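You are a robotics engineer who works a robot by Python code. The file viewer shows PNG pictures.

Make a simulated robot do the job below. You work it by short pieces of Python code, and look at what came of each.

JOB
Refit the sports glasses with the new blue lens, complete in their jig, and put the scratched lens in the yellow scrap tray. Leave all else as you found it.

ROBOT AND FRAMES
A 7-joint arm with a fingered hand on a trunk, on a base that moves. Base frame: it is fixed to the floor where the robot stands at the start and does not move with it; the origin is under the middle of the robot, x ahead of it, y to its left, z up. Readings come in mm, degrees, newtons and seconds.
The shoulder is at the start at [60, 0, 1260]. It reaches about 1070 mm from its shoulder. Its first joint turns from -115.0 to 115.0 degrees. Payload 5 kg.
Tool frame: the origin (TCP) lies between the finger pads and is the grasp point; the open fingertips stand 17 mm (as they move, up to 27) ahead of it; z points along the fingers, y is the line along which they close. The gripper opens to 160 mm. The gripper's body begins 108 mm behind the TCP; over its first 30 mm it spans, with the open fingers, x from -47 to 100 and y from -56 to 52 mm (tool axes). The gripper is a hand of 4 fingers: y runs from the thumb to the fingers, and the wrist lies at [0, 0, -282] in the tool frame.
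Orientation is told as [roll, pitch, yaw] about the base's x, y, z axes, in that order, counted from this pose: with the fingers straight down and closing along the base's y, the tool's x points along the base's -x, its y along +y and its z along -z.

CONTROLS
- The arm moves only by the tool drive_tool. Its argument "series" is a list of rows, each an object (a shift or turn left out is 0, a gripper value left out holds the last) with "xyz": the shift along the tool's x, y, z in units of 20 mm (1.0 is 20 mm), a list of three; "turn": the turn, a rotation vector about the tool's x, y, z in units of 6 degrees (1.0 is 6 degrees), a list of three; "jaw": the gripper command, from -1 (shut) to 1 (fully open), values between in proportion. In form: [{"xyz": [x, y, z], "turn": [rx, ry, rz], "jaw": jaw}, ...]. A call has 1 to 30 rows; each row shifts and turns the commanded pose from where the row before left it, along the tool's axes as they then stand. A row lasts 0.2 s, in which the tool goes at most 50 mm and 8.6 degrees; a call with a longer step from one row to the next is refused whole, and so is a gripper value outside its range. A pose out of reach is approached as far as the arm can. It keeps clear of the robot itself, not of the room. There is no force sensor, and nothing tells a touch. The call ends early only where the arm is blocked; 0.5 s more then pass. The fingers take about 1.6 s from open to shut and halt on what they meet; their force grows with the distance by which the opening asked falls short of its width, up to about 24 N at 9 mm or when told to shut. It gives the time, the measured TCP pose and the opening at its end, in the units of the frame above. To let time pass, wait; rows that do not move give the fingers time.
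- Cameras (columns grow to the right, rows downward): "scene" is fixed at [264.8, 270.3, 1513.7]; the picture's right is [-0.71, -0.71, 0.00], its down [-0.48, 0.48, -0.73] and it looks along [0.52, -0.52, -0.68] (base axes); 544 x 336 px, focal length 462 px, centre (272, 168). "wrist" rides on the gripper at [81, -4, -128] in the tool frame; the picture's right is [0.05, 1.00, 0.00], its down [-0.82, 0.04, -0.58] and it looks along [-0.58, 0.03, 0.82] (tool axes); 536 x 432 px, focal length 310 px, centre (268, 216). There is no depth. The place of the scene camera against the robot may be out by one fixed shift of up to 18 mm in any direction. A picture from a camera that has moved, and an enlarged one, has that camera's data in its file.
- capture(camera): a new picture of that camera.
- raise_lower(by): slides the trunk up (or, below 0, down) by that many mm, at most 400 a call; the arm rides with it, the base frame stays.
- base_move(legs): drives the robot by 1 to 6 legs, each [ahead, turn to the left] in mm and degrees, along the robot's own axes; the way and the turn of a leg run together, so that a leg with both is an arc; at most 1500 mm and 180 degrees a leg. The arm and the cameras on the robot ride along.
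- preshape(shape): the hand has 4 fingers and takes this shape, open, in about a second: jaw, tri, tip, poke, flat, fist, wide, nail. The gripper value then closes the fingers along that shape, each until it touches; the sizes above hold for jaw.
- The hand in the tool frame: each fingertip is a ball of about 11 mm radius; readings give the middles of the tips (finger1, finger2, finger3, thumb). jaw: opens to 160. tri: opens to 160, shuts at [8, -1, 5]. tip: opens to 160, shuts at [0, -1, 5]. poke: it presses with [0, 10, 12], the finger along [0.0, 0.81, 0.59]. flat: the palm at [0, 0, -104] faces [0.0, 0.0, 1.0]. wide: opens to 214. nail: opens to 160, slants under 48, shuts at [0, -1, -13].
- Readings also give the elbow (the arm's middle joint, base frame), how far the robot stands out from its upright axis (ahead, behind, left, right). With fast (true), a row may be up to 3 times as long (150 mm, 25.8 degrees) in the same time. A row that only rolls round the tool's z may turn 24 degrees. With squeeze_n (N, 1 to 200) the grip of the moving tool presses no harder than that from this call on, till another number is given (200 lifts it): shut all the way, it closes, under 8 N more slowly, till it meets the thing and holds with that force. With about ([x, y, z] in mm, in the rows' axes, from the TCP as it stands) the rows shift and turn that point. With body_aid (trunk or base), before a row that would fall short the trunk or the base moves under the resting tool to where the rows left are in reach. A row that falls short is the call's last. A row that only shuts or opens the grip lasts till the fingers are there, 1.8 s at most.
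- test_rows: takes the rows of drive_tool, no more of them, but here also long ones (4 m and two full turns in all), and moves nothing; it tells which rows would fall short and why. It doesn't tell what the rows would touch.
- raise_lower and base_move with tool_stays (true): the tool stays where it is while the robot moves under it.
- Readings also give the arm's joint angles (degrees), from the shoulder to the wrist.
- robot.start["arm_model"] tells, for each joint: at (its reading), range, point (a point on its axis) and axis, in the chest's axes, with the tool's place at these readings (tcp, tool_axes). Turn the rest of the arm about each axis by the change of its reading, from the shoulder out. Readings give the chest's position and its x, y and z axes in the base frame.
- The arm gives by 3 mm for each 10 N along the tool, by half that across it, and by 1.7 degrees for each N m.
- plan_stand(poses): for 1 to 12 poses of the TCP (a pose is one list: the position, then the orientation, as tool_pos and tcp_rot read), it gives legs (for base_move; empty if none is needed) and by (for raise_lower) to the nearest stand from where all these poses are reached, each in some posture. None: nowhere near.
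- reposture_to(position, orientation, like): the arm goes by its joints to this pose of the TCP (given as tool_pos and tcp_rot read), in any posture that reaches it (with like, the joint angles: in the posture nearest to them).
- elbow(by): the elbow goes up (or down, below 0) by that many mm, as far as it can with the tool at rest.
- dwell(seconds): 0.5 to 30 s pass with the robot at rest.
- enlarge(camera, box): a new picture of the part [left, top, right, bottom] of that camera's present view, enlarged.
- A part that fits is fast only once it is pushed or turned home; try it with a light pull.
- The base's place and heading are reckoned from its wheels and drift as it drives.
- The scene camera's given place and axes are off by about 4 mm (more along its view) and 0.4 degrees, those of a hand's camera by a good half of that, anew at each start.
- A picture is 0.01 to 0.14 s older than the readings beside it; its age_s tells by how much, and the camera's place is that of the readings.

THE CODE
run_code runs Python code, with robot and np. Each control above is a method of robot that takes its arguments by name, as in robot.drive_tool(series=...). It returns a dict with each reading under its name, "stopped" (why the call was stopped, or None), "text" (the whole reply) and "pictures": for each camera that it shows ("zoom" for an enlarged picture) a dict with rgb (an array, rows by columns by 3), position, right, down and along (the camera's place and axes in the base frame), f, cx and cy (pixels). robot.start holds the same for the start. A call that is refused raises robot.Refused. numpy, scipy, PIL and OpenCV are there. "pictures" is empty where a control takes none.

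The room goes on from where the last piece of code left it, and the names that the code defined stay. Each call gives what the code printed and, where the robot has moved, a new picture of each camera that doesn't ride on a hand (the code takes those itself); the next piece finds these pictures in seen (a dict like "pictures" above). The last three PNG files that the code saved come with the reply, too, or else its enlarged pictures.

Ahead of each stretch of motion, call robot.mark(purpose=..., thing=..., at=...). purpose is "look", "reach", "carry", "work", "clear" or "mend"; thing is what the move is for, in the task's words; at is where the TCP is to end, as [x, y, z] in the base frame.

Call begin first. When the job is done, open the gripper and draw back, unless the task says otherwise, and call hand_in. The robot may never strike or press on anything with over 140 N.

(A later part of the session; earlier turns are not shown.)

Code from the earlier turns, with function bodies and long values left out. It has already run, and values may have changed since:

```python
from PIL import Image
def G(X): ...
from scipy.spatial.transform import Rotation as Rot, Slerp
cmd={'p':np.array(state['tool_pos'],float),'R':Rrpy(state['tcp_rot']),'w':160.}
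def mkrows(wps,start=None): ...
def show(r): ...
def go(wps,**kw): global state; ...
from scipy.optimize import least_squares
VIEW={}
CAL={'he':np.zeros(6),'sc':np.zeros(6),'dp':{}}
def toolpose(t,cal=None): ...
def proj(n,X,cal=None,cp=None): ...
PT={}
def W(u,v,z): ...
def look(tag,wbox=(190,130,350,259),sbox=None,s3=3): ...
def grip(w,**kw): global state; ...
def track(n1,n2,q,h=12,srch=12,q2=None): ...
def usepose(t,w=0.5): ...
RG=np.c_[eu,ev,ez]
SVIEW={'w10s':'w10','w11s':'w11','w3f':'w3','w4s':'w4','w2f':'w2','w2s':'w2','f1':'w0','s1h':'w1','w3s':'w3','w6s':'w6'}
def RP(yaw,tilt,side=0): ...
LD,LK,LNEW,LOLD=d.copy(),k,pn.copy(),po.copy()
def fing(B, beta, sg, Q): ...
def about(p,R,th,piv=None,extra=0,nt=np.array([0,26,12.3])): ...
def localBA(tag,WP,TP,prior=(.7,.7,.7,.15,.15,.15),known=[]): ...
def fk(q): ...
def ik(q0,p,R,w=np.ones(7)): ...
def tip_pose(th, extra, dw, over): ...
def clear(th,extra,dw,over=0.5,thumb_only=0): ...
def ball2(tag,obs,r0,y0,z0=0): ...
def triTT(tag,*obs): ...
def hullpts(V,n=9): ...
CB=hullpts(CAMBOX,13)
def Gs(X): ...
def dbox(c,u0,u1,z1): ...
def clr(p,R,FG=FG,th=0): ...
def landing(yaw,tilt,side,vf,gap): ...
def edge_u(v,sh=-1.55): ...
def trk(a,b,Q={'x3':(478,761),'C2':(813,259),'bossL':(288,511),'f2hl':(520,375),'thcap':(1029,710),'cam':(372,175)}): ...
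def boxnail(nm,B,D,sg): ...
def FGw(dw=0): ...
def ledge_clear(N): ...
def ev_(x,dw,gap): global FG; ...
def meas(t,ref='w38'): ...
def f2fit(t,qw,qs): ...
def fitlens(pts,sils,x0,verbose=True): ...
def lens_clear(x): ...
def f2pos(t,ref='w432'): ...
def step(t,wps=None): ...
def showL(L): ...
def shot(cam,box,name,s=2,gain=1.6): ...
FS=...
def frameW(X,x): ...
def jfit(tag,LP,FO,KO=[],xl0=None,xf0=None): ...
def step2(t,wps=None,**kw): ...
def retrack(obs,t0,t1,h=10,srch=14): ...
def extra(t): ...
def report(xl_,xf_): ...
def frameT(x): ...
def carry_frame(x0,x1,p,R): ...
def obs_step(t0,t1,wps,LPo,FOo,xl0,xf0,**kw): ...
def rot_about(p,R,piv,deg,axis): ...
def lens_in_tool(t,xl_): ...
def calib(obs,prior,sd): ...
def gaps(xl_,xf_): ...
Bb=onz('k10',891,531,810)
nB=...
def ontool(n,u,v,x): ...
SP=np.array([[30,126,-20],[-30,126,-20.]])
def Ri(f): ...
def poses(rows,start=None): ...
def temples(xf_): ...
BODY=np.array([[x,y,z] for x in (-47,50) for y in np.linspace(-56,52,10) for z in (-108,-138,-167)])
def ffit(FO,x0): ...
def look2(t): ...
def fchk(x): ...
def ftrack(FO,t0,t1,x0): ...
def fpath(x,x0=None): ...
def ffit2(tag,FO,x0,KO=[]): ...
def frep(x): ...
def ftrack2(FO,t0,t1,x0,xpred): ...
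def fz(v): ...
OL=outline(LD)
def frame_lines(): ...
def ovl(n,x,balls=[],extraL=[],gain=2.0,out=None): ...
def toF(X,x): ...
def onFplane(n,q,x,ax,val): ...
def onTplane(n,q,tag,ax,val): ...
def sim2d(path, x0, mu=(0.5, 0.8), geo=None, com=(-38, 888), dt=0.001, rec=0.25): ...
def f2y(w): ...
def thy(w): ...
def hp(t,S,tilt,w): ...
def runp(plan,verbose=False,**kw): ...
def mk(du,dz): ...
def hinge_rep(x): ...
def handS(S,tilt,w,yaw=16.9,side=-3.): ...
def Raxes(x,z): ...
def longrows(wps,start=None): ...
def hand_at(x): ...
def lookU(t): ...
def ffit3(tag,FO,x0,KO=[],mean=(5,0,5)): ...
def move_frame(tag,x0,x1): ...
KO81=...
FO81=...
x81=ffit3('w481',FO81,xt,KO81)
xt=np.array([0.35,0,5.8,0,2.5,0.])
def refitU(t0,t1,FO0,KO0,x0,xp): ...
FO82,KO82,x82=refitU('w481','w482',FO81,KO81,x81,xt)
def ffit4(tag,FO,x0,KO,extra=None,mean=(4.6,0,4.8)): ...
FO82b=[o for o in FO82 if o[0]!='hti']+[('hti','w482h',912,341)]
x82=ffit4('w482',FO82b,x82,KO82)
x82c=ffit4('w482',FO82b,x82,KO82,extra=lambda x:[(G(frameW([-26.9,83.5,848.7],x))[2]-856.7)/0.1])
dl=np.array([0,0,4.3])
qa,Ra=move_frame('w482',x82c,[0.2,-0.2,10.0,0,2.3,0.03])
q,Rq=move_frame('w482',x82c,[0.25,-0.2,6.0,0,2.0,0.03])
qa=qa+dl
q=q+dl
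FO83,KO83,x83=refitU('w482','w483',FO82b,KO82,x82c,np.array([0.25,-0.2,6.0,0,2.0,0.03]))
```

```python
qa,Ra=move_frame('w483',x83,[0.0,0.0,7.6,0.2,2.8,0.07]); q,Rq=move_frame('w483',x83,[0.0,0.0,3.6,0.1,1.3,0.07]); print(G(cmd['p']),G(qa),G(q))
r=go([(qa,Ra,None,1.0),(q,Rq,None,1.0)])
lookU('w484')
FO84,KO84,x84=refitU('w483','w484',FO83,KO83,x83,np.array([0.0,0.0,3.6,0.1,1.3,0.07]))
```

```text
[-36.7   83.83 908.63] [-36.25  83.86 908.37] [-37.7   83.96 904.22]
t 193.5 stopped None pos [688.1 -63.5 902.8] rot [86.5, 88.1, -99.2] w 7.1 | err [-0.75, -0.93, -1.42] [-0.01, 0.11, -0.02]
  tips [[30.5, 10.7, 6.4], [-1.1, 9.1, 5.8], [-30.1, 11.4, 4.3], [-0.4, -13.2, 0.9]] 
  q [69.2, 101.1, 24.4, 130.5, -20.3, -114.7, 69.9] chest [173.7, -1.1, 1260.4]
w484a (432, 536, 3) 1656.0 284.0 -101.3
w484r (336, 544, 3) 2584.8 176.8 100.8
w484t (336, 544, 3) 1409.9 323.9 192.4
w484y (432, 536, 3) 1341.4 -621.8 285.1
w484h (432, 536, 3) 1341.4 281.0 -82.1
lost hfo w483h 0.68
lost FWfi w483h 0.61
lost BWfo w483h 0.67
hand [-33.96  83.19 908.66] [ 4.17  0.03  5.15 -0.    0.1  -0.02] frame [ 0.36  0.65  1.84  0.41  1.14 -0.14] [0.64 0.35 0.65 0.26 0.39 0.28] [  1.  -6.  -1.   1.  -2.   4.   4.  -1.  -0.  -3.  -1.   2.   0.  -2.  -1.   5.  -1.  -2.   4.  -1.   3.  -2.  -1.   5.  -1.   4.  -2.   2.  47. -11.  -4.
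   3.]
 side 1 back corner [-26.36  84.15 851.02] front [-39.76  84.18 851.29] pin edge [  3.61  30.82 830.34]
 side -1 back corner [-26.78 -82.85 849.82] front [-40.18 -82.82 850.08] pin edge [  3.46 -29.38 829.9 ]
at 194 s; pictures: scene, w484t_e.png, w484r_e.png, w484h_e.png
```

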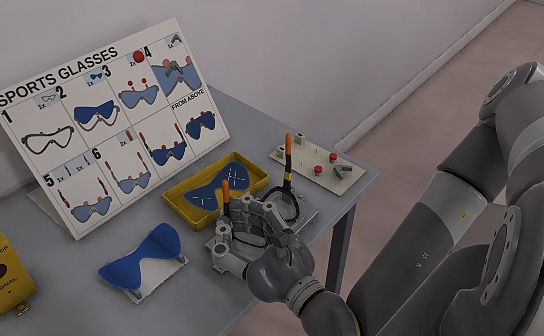

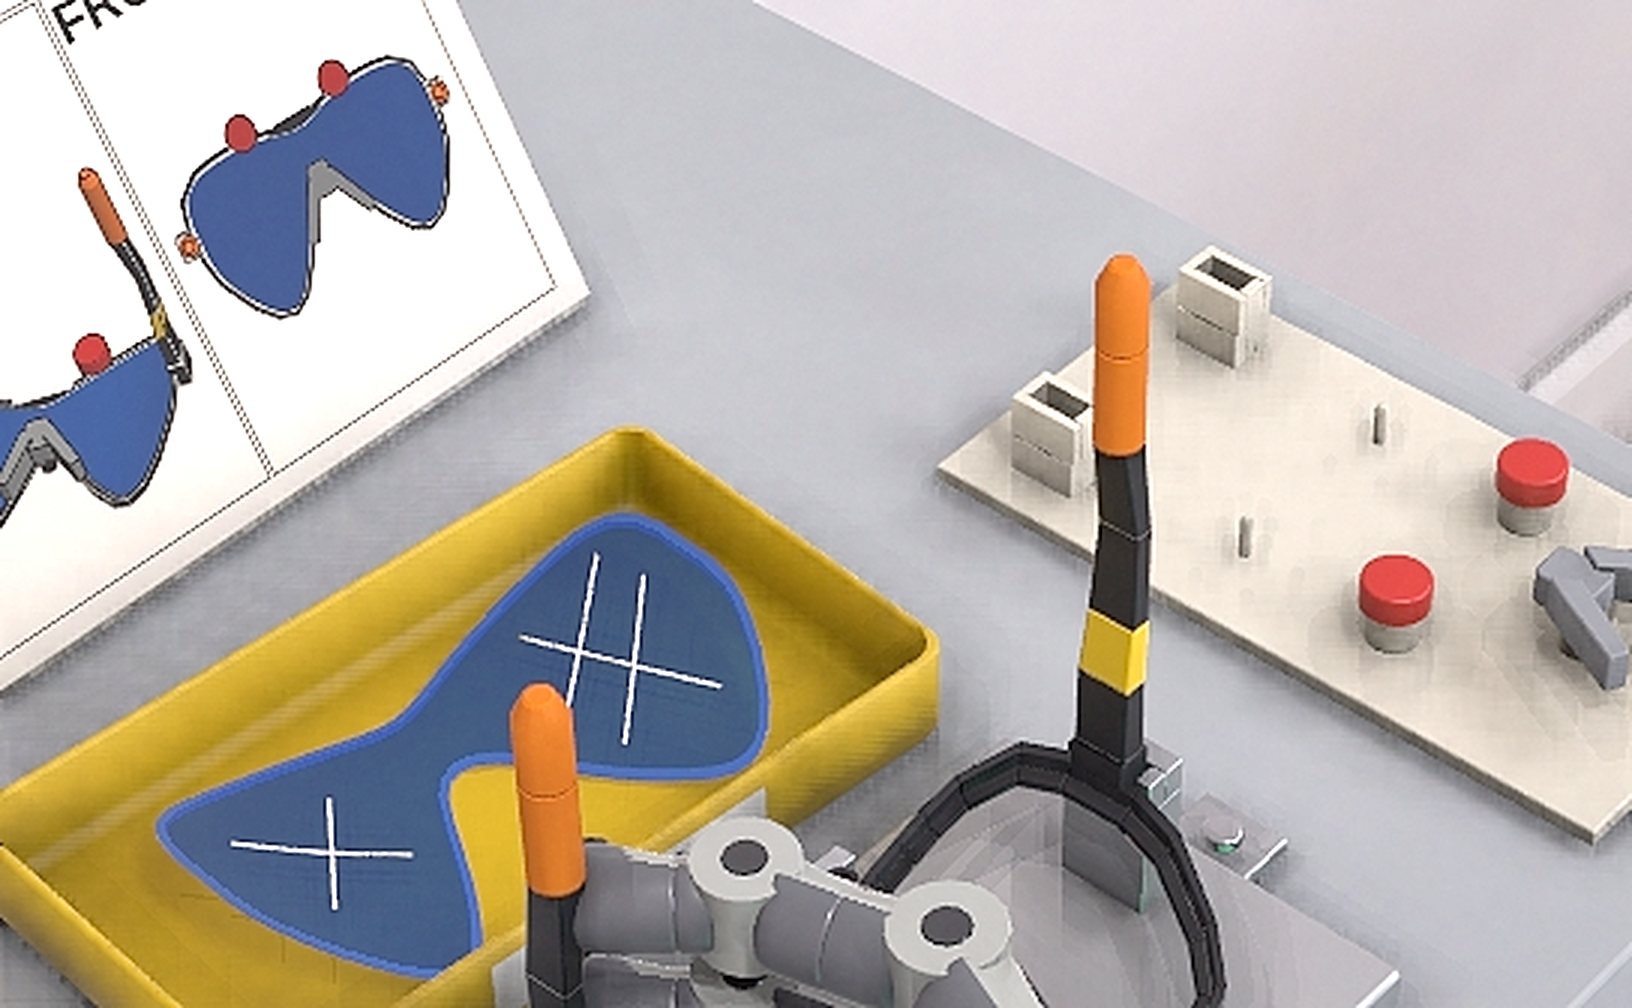

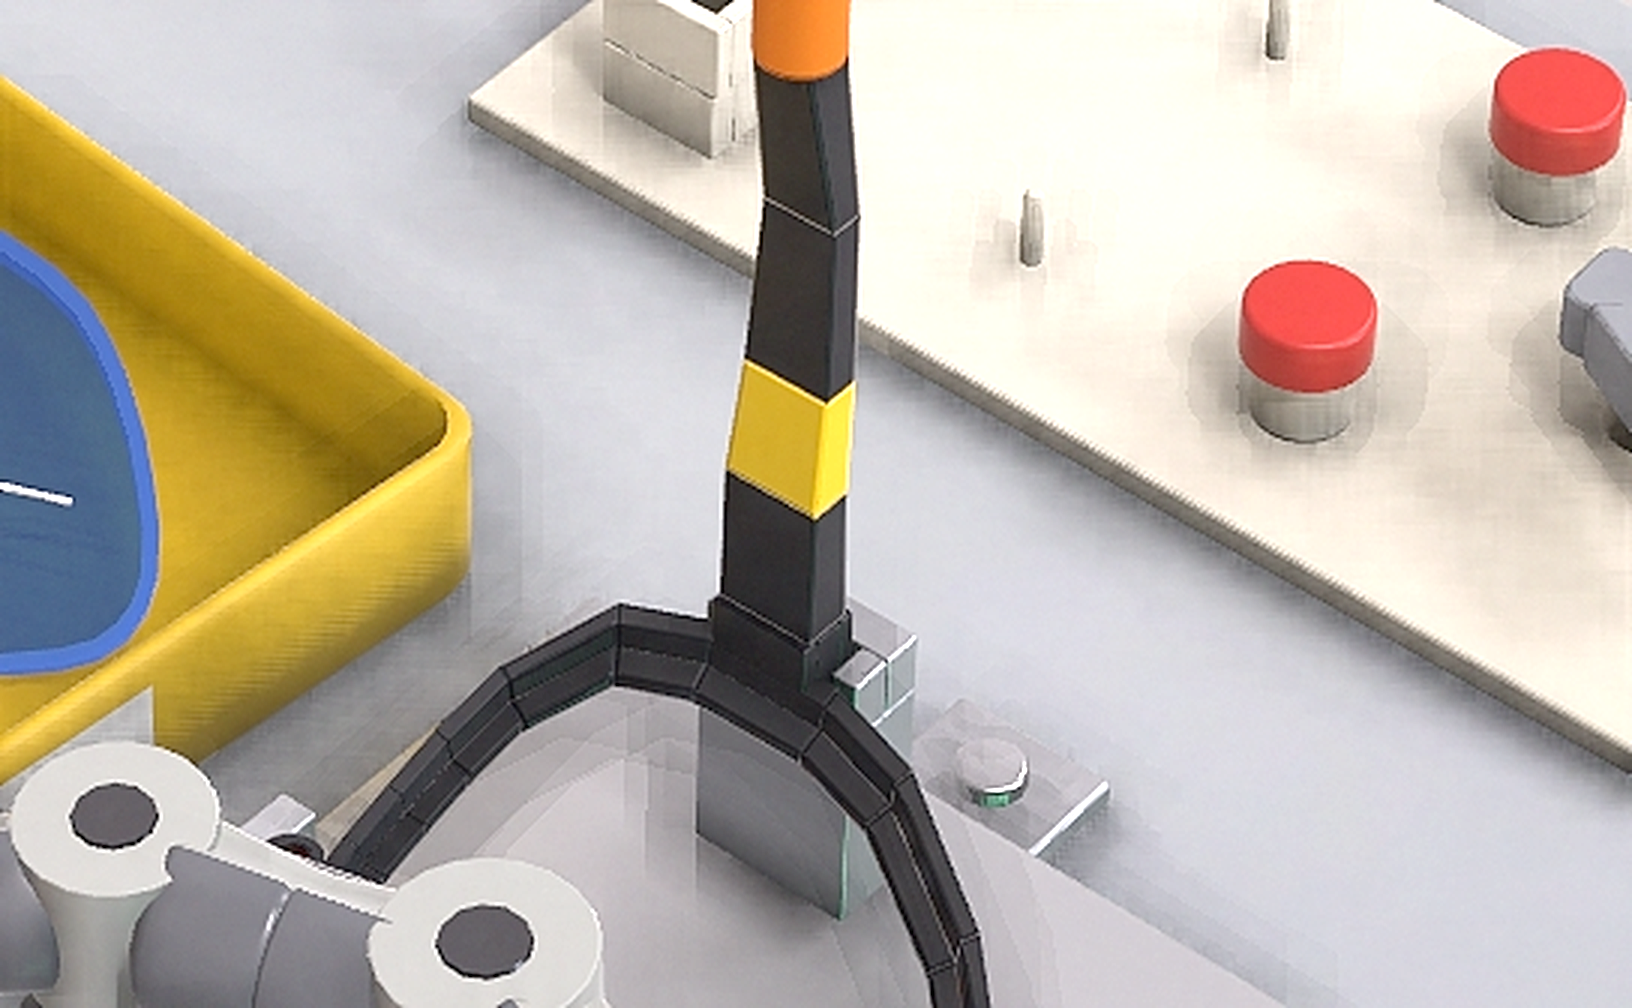

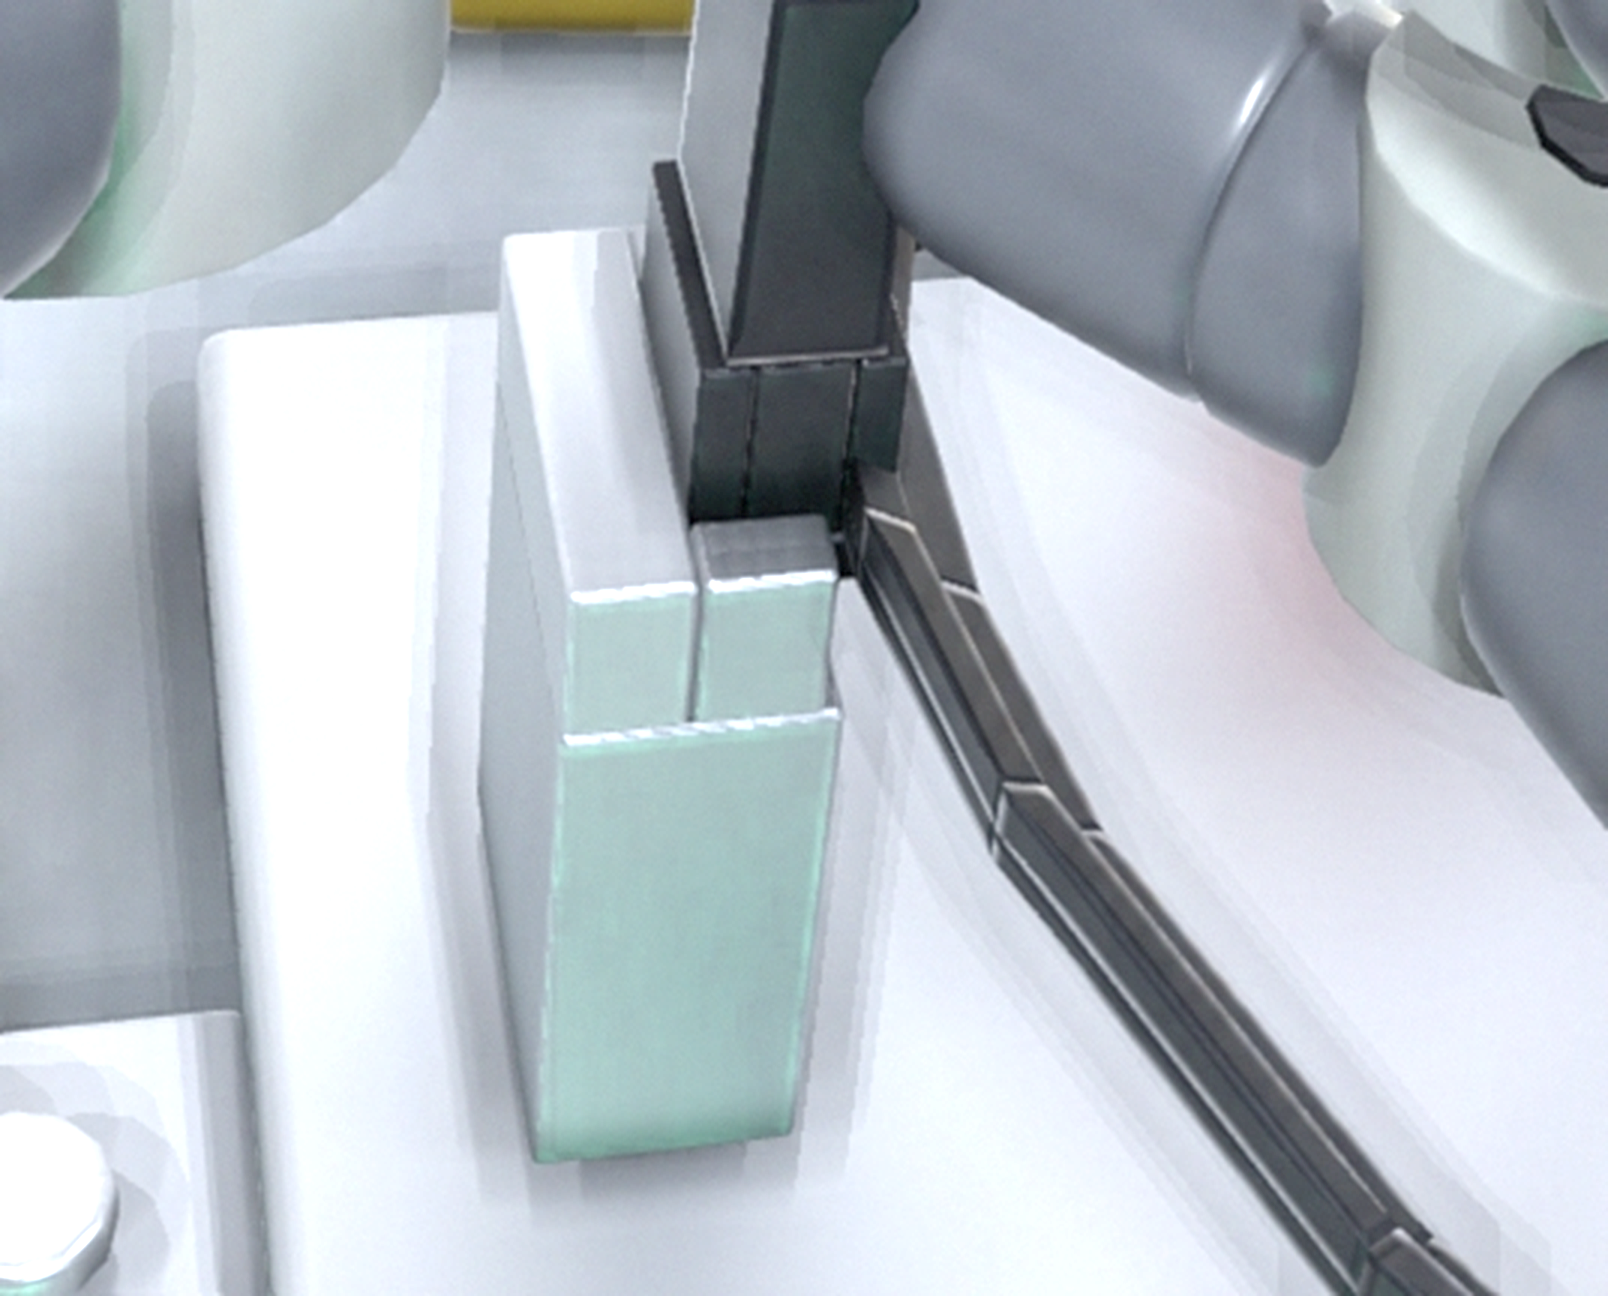

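```python
q,Rq=move_frame('w484',x84,[0.3,0.3,0.0,0.1,0.2,-0.05]); print(G(cmd['p']),G(q))
r=go([(q,Rq,None,0.8)])
robot.mark(purpose='clear',thing='glasses frame',at=[float(a) for a in q-Rq[:,2]*45+[0,0,8]])
r=grip(30,squeeze_n=10)
r=go([(q-Rq[:,2]*20+[0,0,2],None,38,10),(q-Rq[:,2]*45+[0,0,8],None,None,14)])
lookU('w485')
```

```text
[-37.7   83.96 904.22] [-38.81  83.91 901.9 ]
t 194.7 stopped None pos [686.7 -62.9 900.7] rot [114.5, 87.7, -71.3] w 7.1 | err [-1.05, -0.19, -1.2] [-0.08, 0.03, -0.2]
  tips [[30.5, 10.7, 6.4], [-1.1, 9.1, 5.8], [-30.1, 11.4, 4.3], [-0.4, -13.2, 0.9]] 
  q [69.3, 102.0, 23.9, 129.5, -21.4, -115.5, 70.2] chest [173.8, -1.0, 1260.4]
t 196.1 stopped None pos [686.6 -63.  900.5] rot [113.9, 87.8, -71.9] w 30.2 | err [-1.15, -0.29, -1.4] [0.01, 0.08, -0.2]
  tips [[29.9, 24.8, 6.0], [-0.5, 25.4, 6.5], [-30.9, 25.1, 5.6], [-0.1, -26.9, 3.7]] 
  q [69.3, 102.0, 23.9, 129.5, -21.4, -115.5, 70.2] chest [173.8, -1.0, 1260.4]
t 197.5 stopped None pos [641.  -59.1 909.7] rot [112.5, 87.7, -73.3] w 37.1 | err [-1.97, -0.77, 0.57] [-0.11, 0.11, -0.2]
  tips [[30.1, 28.4, 6.5], [-0.4, 28.8, 5.2], [-30.7, 29.1, 6.5], [-0.5, -31.8, 4.0]] 
  q [72.8, 102.7, 18.8, 133.7, -25.0, -119.3, 69.5] chest [173.9, -1.0, 1260.4]
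w485a (432, 536, 3) 1656.0 284.0 -101.3
w485r (336, 544, 3) 2584.8 176.8 100.8
w485t (336, 544, 3) 1409.9 323.9 192.4
w485y (432, 536, 3) 1341.4 -621.8 285.1
w485h (432, 536, 3) 1341.4 281.0 -82.1
at 198 s; pictures: scene, w485t_e.png, w485r_e.png, w485h_e.png
```

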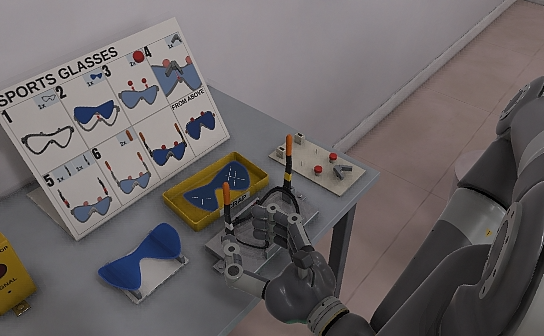

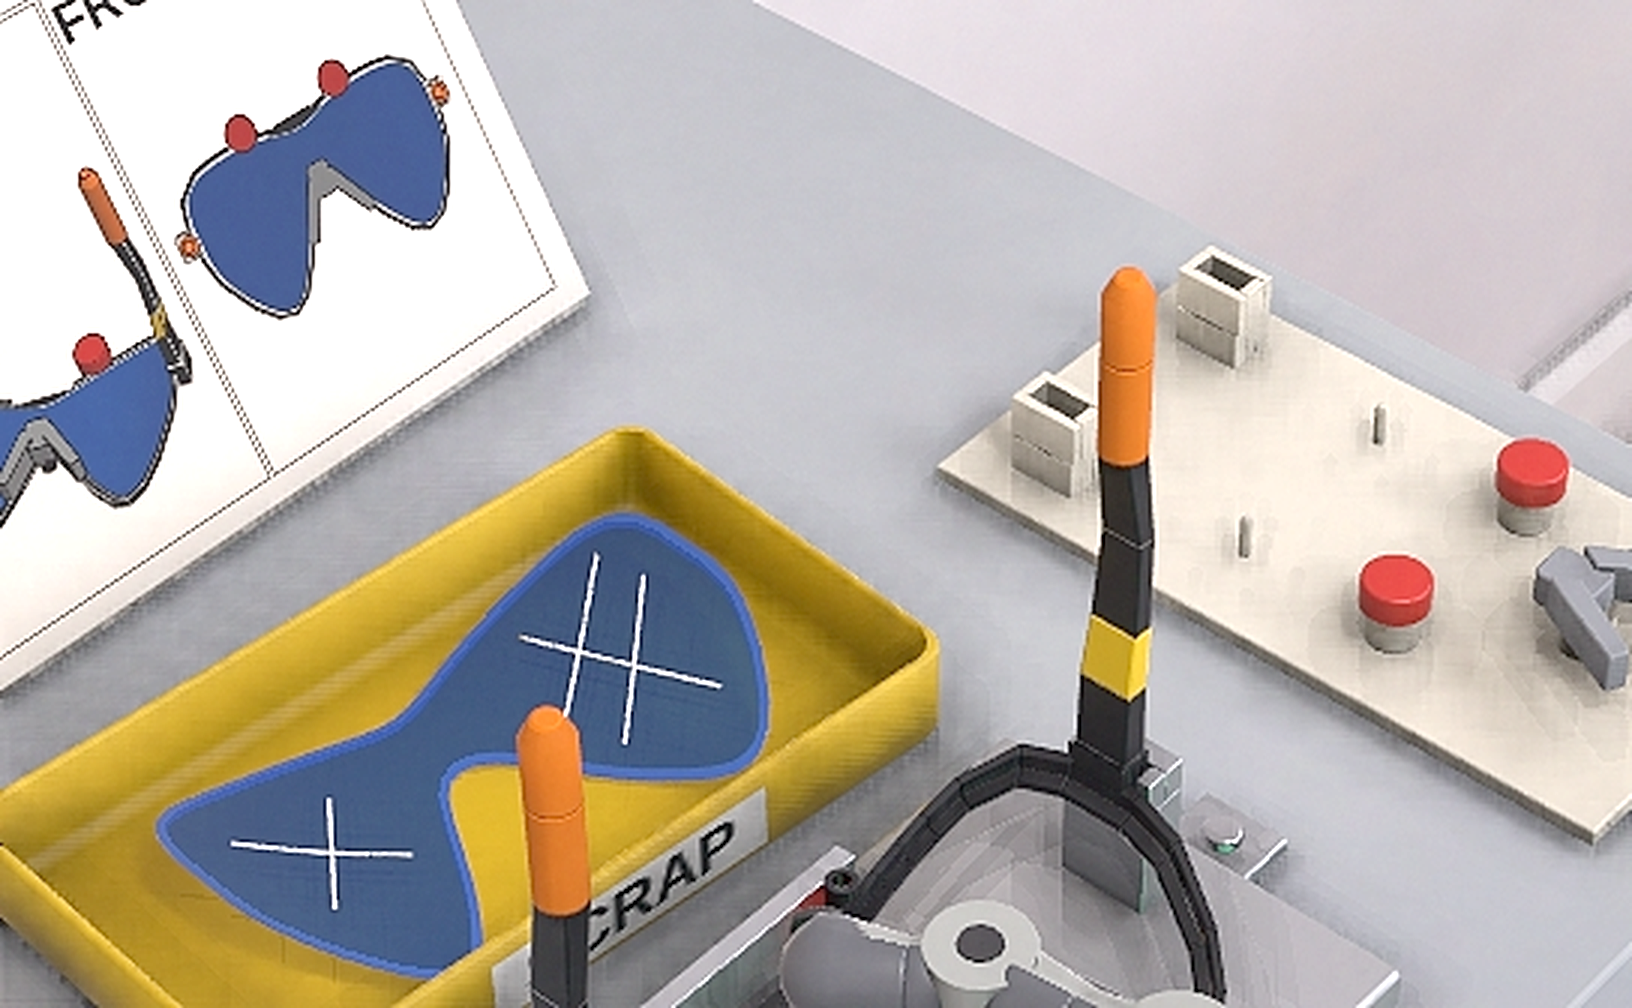

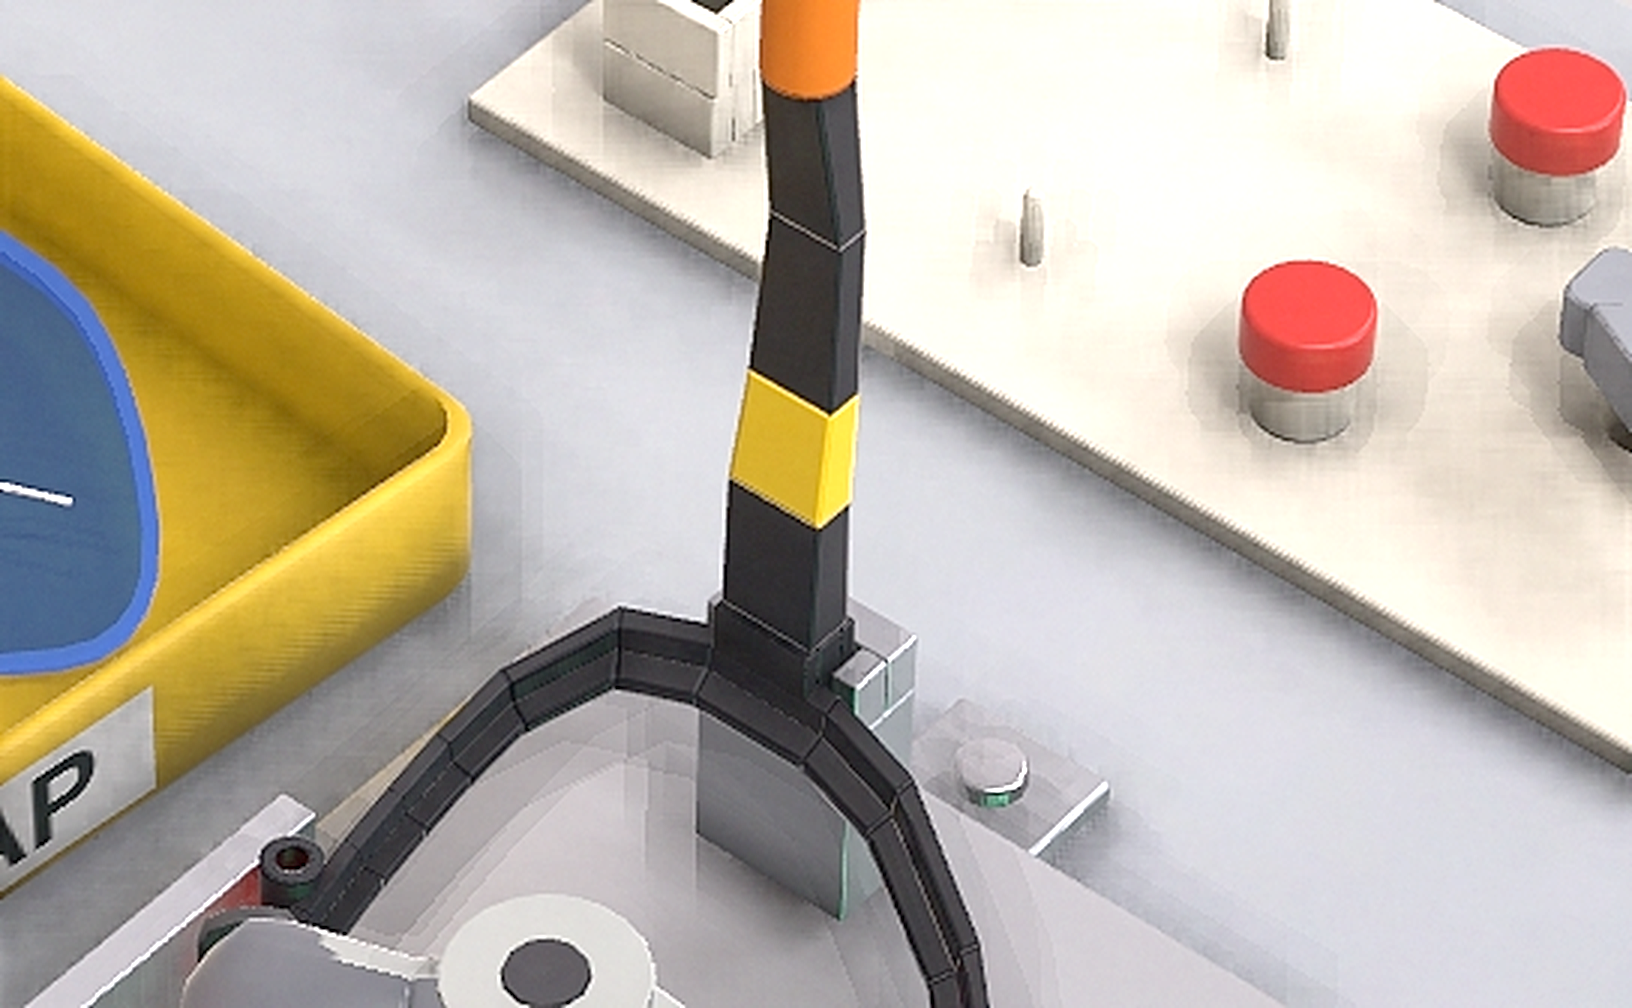

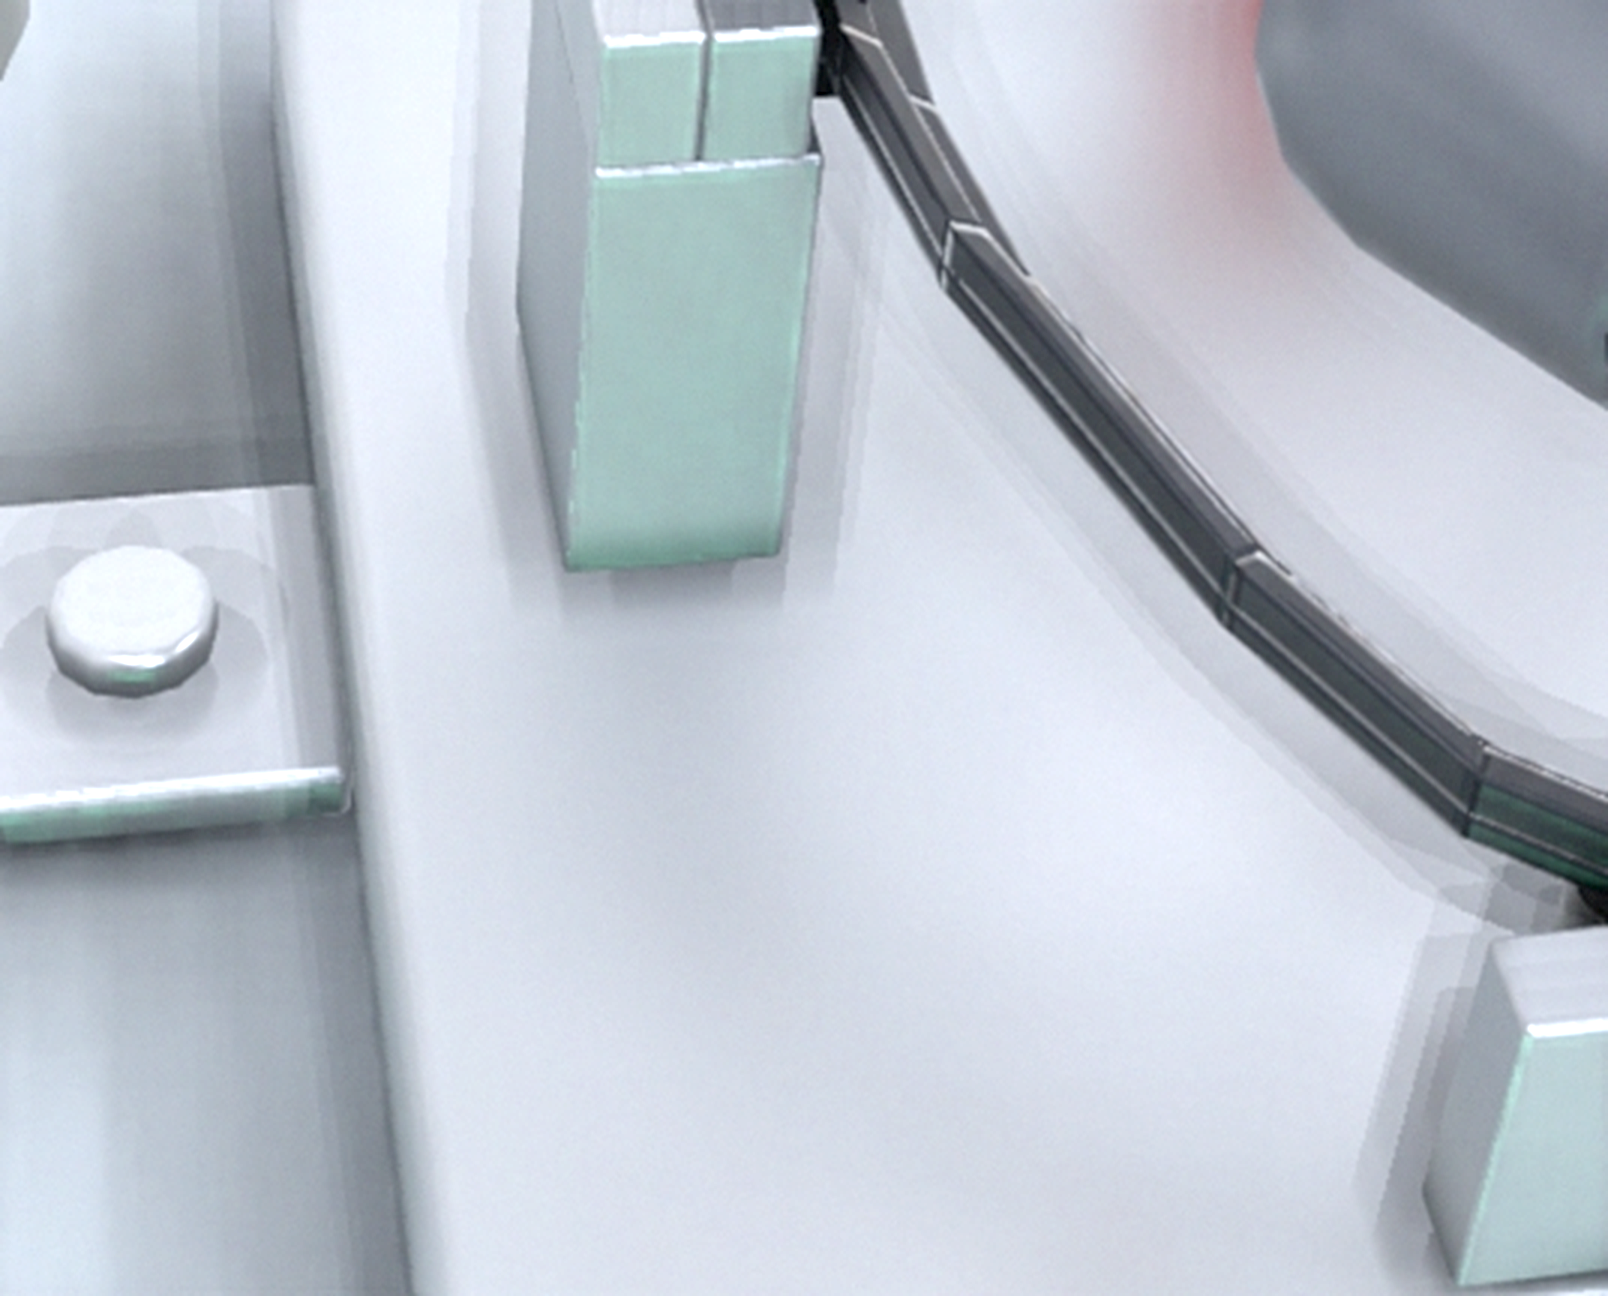

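```python
print(LNEW,LOLD); print('max v',OL[:,1].max(),OL[np.argmax(OL[:,1])],'front',OL[np.argmin(OL[:,0])],'back',OL[np.argmax(OL[:,0])])
for rr in (10.5,11.5,12.5,13):
    us=np.arange(-60,-40,0.05); d=np.array([np.min(np.hypot(OL[:,0]-u,OL[:,1])) for u in us]); i=np.argmin(abs(d-rr)); j=np.argmin(np.hypot(OL[:,0]-us[i],OL[:,1])); print(rr,us[i],OL[j])
us=np.arange(-10,10,0.05); d=np.array([np.min(np.hypot(OL[:,0]-u,OL[:,1])) for u in us]); i=np.argmin(abs(d-10.5)); print('f2',us[i])
print('Bb',G(Bb),RG.T@nB); print(CB if np.size(CB)<40 else np.shape(CB)); print(np.shape(BODY),np.shape(SP))
Rn=RP(-0.3,2.5,0); pn=W(LNEW[0]-2.5,LNEW[1],824.5)
Rmid=Rot.from_rotvec(Rot.from_matrix(Rn@cmd['R'].T).as_rotvec()*0.12).as_matrix()@cmd['R']
Rmid2=Rot.from_rotvec(Rot.from_matrix(Rn@cmd['R'].T).as_rotvec()*0.6).as_matrix()@cmd['R']
wps=[(W(-85,150,930),Rmid,None,30),(W(-45,215,940),Rmid2,None,25),(pn+[0,0,75],Rn,None,25)]
rows,_=mkrows(wps); print(len(rows),robot.test_rows(series=rows)['text'])
tm=temples(np.zeros(6))
def handpts_jaw():
    L=[]
    for x in (-30,0,30):
        for a,b,r_ in (((30,1),(48,-18),12),((48,-18),(62,-58),13),((62,-58),(35,-104),14)):
            for t in np.linspace(0,1,5): L.append((x,a[0]+(b[0]-a[0])*t,a[1]+(b[1]-a[1])*t,r_))
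    for a,b,r_ in (((-32,-1),(-40,-25),14),((-40,-25),(-68,-60),17),((-68,-60),(-40,-110),18)):
        for t in np.linspace(0,1,5): L.append((0,a[0]+(b[0]-a[0])*t,a[1]+(b[1]-a[1])*t,r_))
    L+=[(0,0,z,62) for z in (-150,-165)]+[(92,-4,-145,22)]
    return np.array(L)
HJ=handpts_jaw()
for p_,R_ in poses(rows):
    X=p_+HJ[:,:3]@R_.T; print(G(p_),round(float((np.linalg.norm(X[:,None]-tm[None],axis=2).min(1)-HJ[:,3]).min()-7),1),round(float((X[:,2]-HJ[:,3]).min())),end=' | ')
```

```text
[ 86.86 204.62 821.46  -0.52  -0.39  -0.34] [-24.     0.12 830.53  -0.25  -0.25  -0.25]
max v 75.49507864566901 [-30.74  75.5 ] front [-86.66  45.83] back [-5.54 41.95]
10.5 -47.050000000000736 [-40.41  -8.16]
11.5 -48.70000000000064 [-41.93   9.29]
12.5 -50.45000000000054 [-43.47 -10.36]
13 -51.40000000000049 [-44.25 -10.87]
f2 -1.2999999999998764
Bb [ 211.73 -165.87  810.  ] [-0.87  0.    0.5 ]
(2197, 3)
(60, 3) (2, 3)
17 would fall short: row 5, 6, 7, 8, 9, 10, 11 (row 5: joint 4 at its end (1 is at the shoulder); short by 7.0 mm and 6.0 degrees; another posture of the arm reaches the last pose; with body_aid the robot looks for a place from which the rows are in reach)
fingertips at the last pose, as now bent (base frame): [[825.0, 100.0, 893.0], [828.0, 70.0, 893.0], [830.0, 40.0, 893.0], [767.0, 65.0, 893.0]]
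[-83.37 101.82 912.61] 35.9 848 | [-83.69 111.45 916.09] 33.0 858 | [-84.02 121.09 919.57] 34.8 862 | [-84.35 130.73 923.04] 36.0 873 | [-84.67 140.36 926.52] 41.1 876 | [-85. 150. 930.] 45.6 887 | [-82.5  154.06 930.62] 46.0 888 | [-80.   158.13 931.25] 44.7 898 | [-77.5  162.19 931.88] 45.6 899 | [-75.   166.25 932.5 ] 43.7 902 | [-72.5  170.31 933.12] 44.4 903 | [-70.   174.38 933.75] 40.4 906 | [-67.5  178.44 934.38] 41.0 906 | [-65.  182.5 935. ] 38.2 909 | [-62.5  186.56 935.62] 39.7 910 | [-60.   190.63 936.25] 38.5 910 | [-57.5  194.69 936.88] 40.3 911 | [-55.   198.75 937.5 ] 37.0 911 | [-52.5  202.81 938.12] 38.2 912 | [-50.   206.88 938.75] 36.0 912 | [-47.5  210.94 939.38] 38.5 913 | [-45. 215. 940.] 41.3 914 | [-34.22 214.13 936.62] 39.1 911 | [-23.44 213.27 933.25] 44.2 908 | [-12.66 212.4  929.88] 44.3 905 | [ -1.88 211.54 926.5 ] 53.1 903 | [  8.9  210.67 923.12] 50.8 900 | [ 19.68 209.81 919.75] 54.8 898 | [ 30.46 208.94 916.38] 53.0 895 | [ 41.24 208.08 913.  ] 64.6 893 | [ 52.02 207.21 909.62] 65.9 890 | [ 62.8  206.35 906.25] 83.1 889 | [ 73.58 205.48 902.88] 86.8 886 | [ 84.36 204.62 899.5 ] 107.3 885 |
at 198 s; pictures: scene
```

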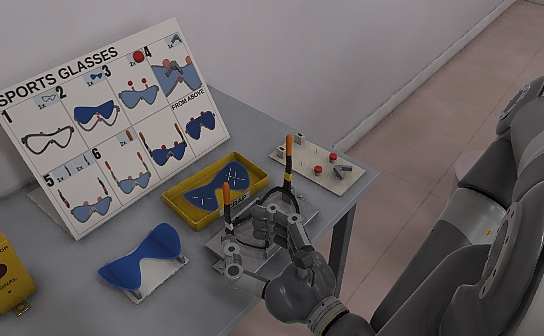

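```python
def Rfr(f,R0_=None,R1_=None):
    A=cmd['R'] if R0_ is None else R0_; B=Rn if R1_ is None else R1_
    return Rot.from_rotvec(Rot.from_matrix(B@A.T).as_rotvec()*f).as_matrix()@A
for cand in ([((-78,150,915),0.0),((-45,195,920),0.08),((25,212,930),0.4)],[((-75,150,912),0.0),((-30,195,915),0.05),((50,210,925),0.35)]):
    wps=[(W(*a),Rfr(f),None,30) for a,f in cand]+[(pn+[0,0,75],Rn,None,25)]
    rows,_=mkrows(wps); print(len(rows),robot.test_rows(series=rows)['text'][:300])
    cl=[]
    for p_,R_ in poses(rows):
        X=p_+HJ[:,:3]@R_.T; cl.append((round(float((np.linalg.norm(X[:,None]-tm[None],axis=2).min(1)-HJ[:,3]).min()-7)),round(float((X[:,2]-HJ[:,3]).min()))))
    print(cl)
```

```text
18 every row is in reach
fingertips at the last pose, as now bent (base frame): [[825.0, 100.0, 894.0], [828.0, 70.0, 894.0], [830.0, 40.0, 894.0], [767.0, 65.0, 893.0]]
[(34, 846), (33, 847), (37, 849), (43, 850), (45, 851), (48, 860), (52, 861), (54, 870), (52, 871), (47, 884), (47, 885), (41, 892), (40, 893), (32, 897), (32, 898), (30, 902), (32, 903), (37, 904), (37, 902), (39, 900), (39, 898), (36, 897), (34, 895), (34, 894), (32, 892), (37, 892), (36, 890), (45, 890), (44, 888), (57, 888), (57, 886), (72, 887), (73, 885), (89, 886), (90, 884), (107, 885)]
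20 every row is in reach
fingertips at the last pose, as now bent (base frame): [[825.0, 100.0, 894.0], [828.0, 70.0, 894.0], [830.0, 40.0, 894.0], [767.0, 65.0, 893.0]]
[(33, 845), (32, 846), (35, 846), (41, 847), (41, 848), (42, 851), (44, 852), (44, 855), (47, 856), (50, 859), (49, 860), (44, 872), (44, 873), (36, 885), (35, 886), (30, 890), (32, 891), (34, 895), (38, 896), (42, 899), (42, 898), (36, 896), (35, 895), (30, 893), (29, 892), (28, 891), (27, 890), (30, 889), (30, 888), (37, 887), (37, 886), (47, 886), (47, 885), (60, 886), (60, 884), (75, 885), (75, 884), (91, 885), (91, 884), (107, 885)]
at 198 s; pictures: scene
```

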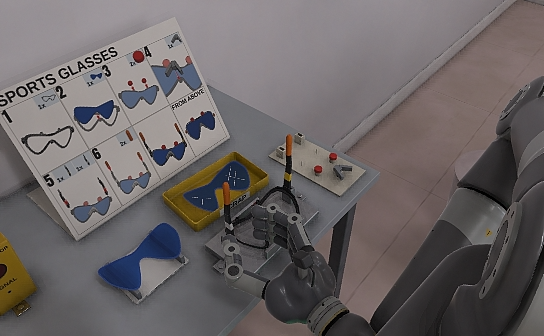

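```python
sc=seen['scene']
def sc_on(u,v,z):
    d=np.array(sc['along'])+np.array(sc['right'])*(u-sc['cx'])/sc['f']+np.array(sc['down'])*(v-sc['cy'])/sc['f']; o=np.array(sc['position']); return G(o+d*(z-o[2])/d[2])
print('yellow box corners',sc_on(37,289,806),sc_on(33,309,806))
assert min(sc_on(37,289,806)[1],sc_on(33,309,806)[1])>330
cand=[((-78,150,915),0.0),((-45,195,920),0.08),((25,212,930),0.4)]
wps=[(W(*a),Rfr(f),None,30) for a,f in cand]+[(pn+[0,0,70],Rn,None,25)]
robot.mark(purpose='reach',thing='new blue lens',at=[float(a) for a in pn])
r=go(wps)
r=robot.preshape(shape='tip'); state=r; cmd['w']=160; show(r)
look('w486',wbox=(150,0,400,201)); usepose('w486')
shot('scene',(85,215,205,305),'w486g',3); SVIEW['w486g']='w486'
shot('scene',(205,160,320,275),'w486j',3); SVIEW['w486j']='w486'
shot('wrist',(0,0,536,432),'w486f',3); VIEW['w486f']='w486'
for n in ('w486j_e.png','w486g_e.png','w486f_e.png'): Image.open(n).copy().save(n)
```

```text
yellow box corners [176.37 373.32 806.  ] [145.31 398.12 806.  ]
t 202.0 stopped None pos [799.1  66.5 893. ] rot [2.2, -0.2, -85.2] w 37.6 | err [-0.84, -1.77, -1.5] [-0.22, 0.28, 0.1]
  tips [[30.2, 30.1, 6.1], [-0.4, 28.8, 5.2], [-30.7, 30.1, 6.2], [-0.5, -31.8, 4.0]] 
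  q [2.1, 49.1, 11.5, 99.4, -26.7, 36.0, 6.4] chest [172.6, 0.3, 1261.0]
t 202.9 stopped None pos [798.8  66.8 892.7] rot [2.4, -0.2, -85.4] w 159.5 | err [-1.14, -1.47, -1.8] [-0.21, 0.08, -0.1]
  tips [[30.0, 122.2, -12.0], [0.5, 88.8, 7.3], [-29.6, 115.7, -6.7], [-0.1, -87.4, 6.5]] 
  q [2.0, 49.0, 11.4, 99.6, -26.6, 35.7, 6.7] chest [172.8, -0.1, 1261.0]
w486a (432, 536, 3) 665.7 253.0 463.1
w486g (336, 544, 3) 1723.2 746.1 -175.5
w486j (336, 544, 3) 1348.6 299.8 23.4
w486f (432, 536, 3) 310.5 268.0 216.0
at 203 s; pictures: scene, w486j_e.png, w486g_e.png, w486f_e.png
```

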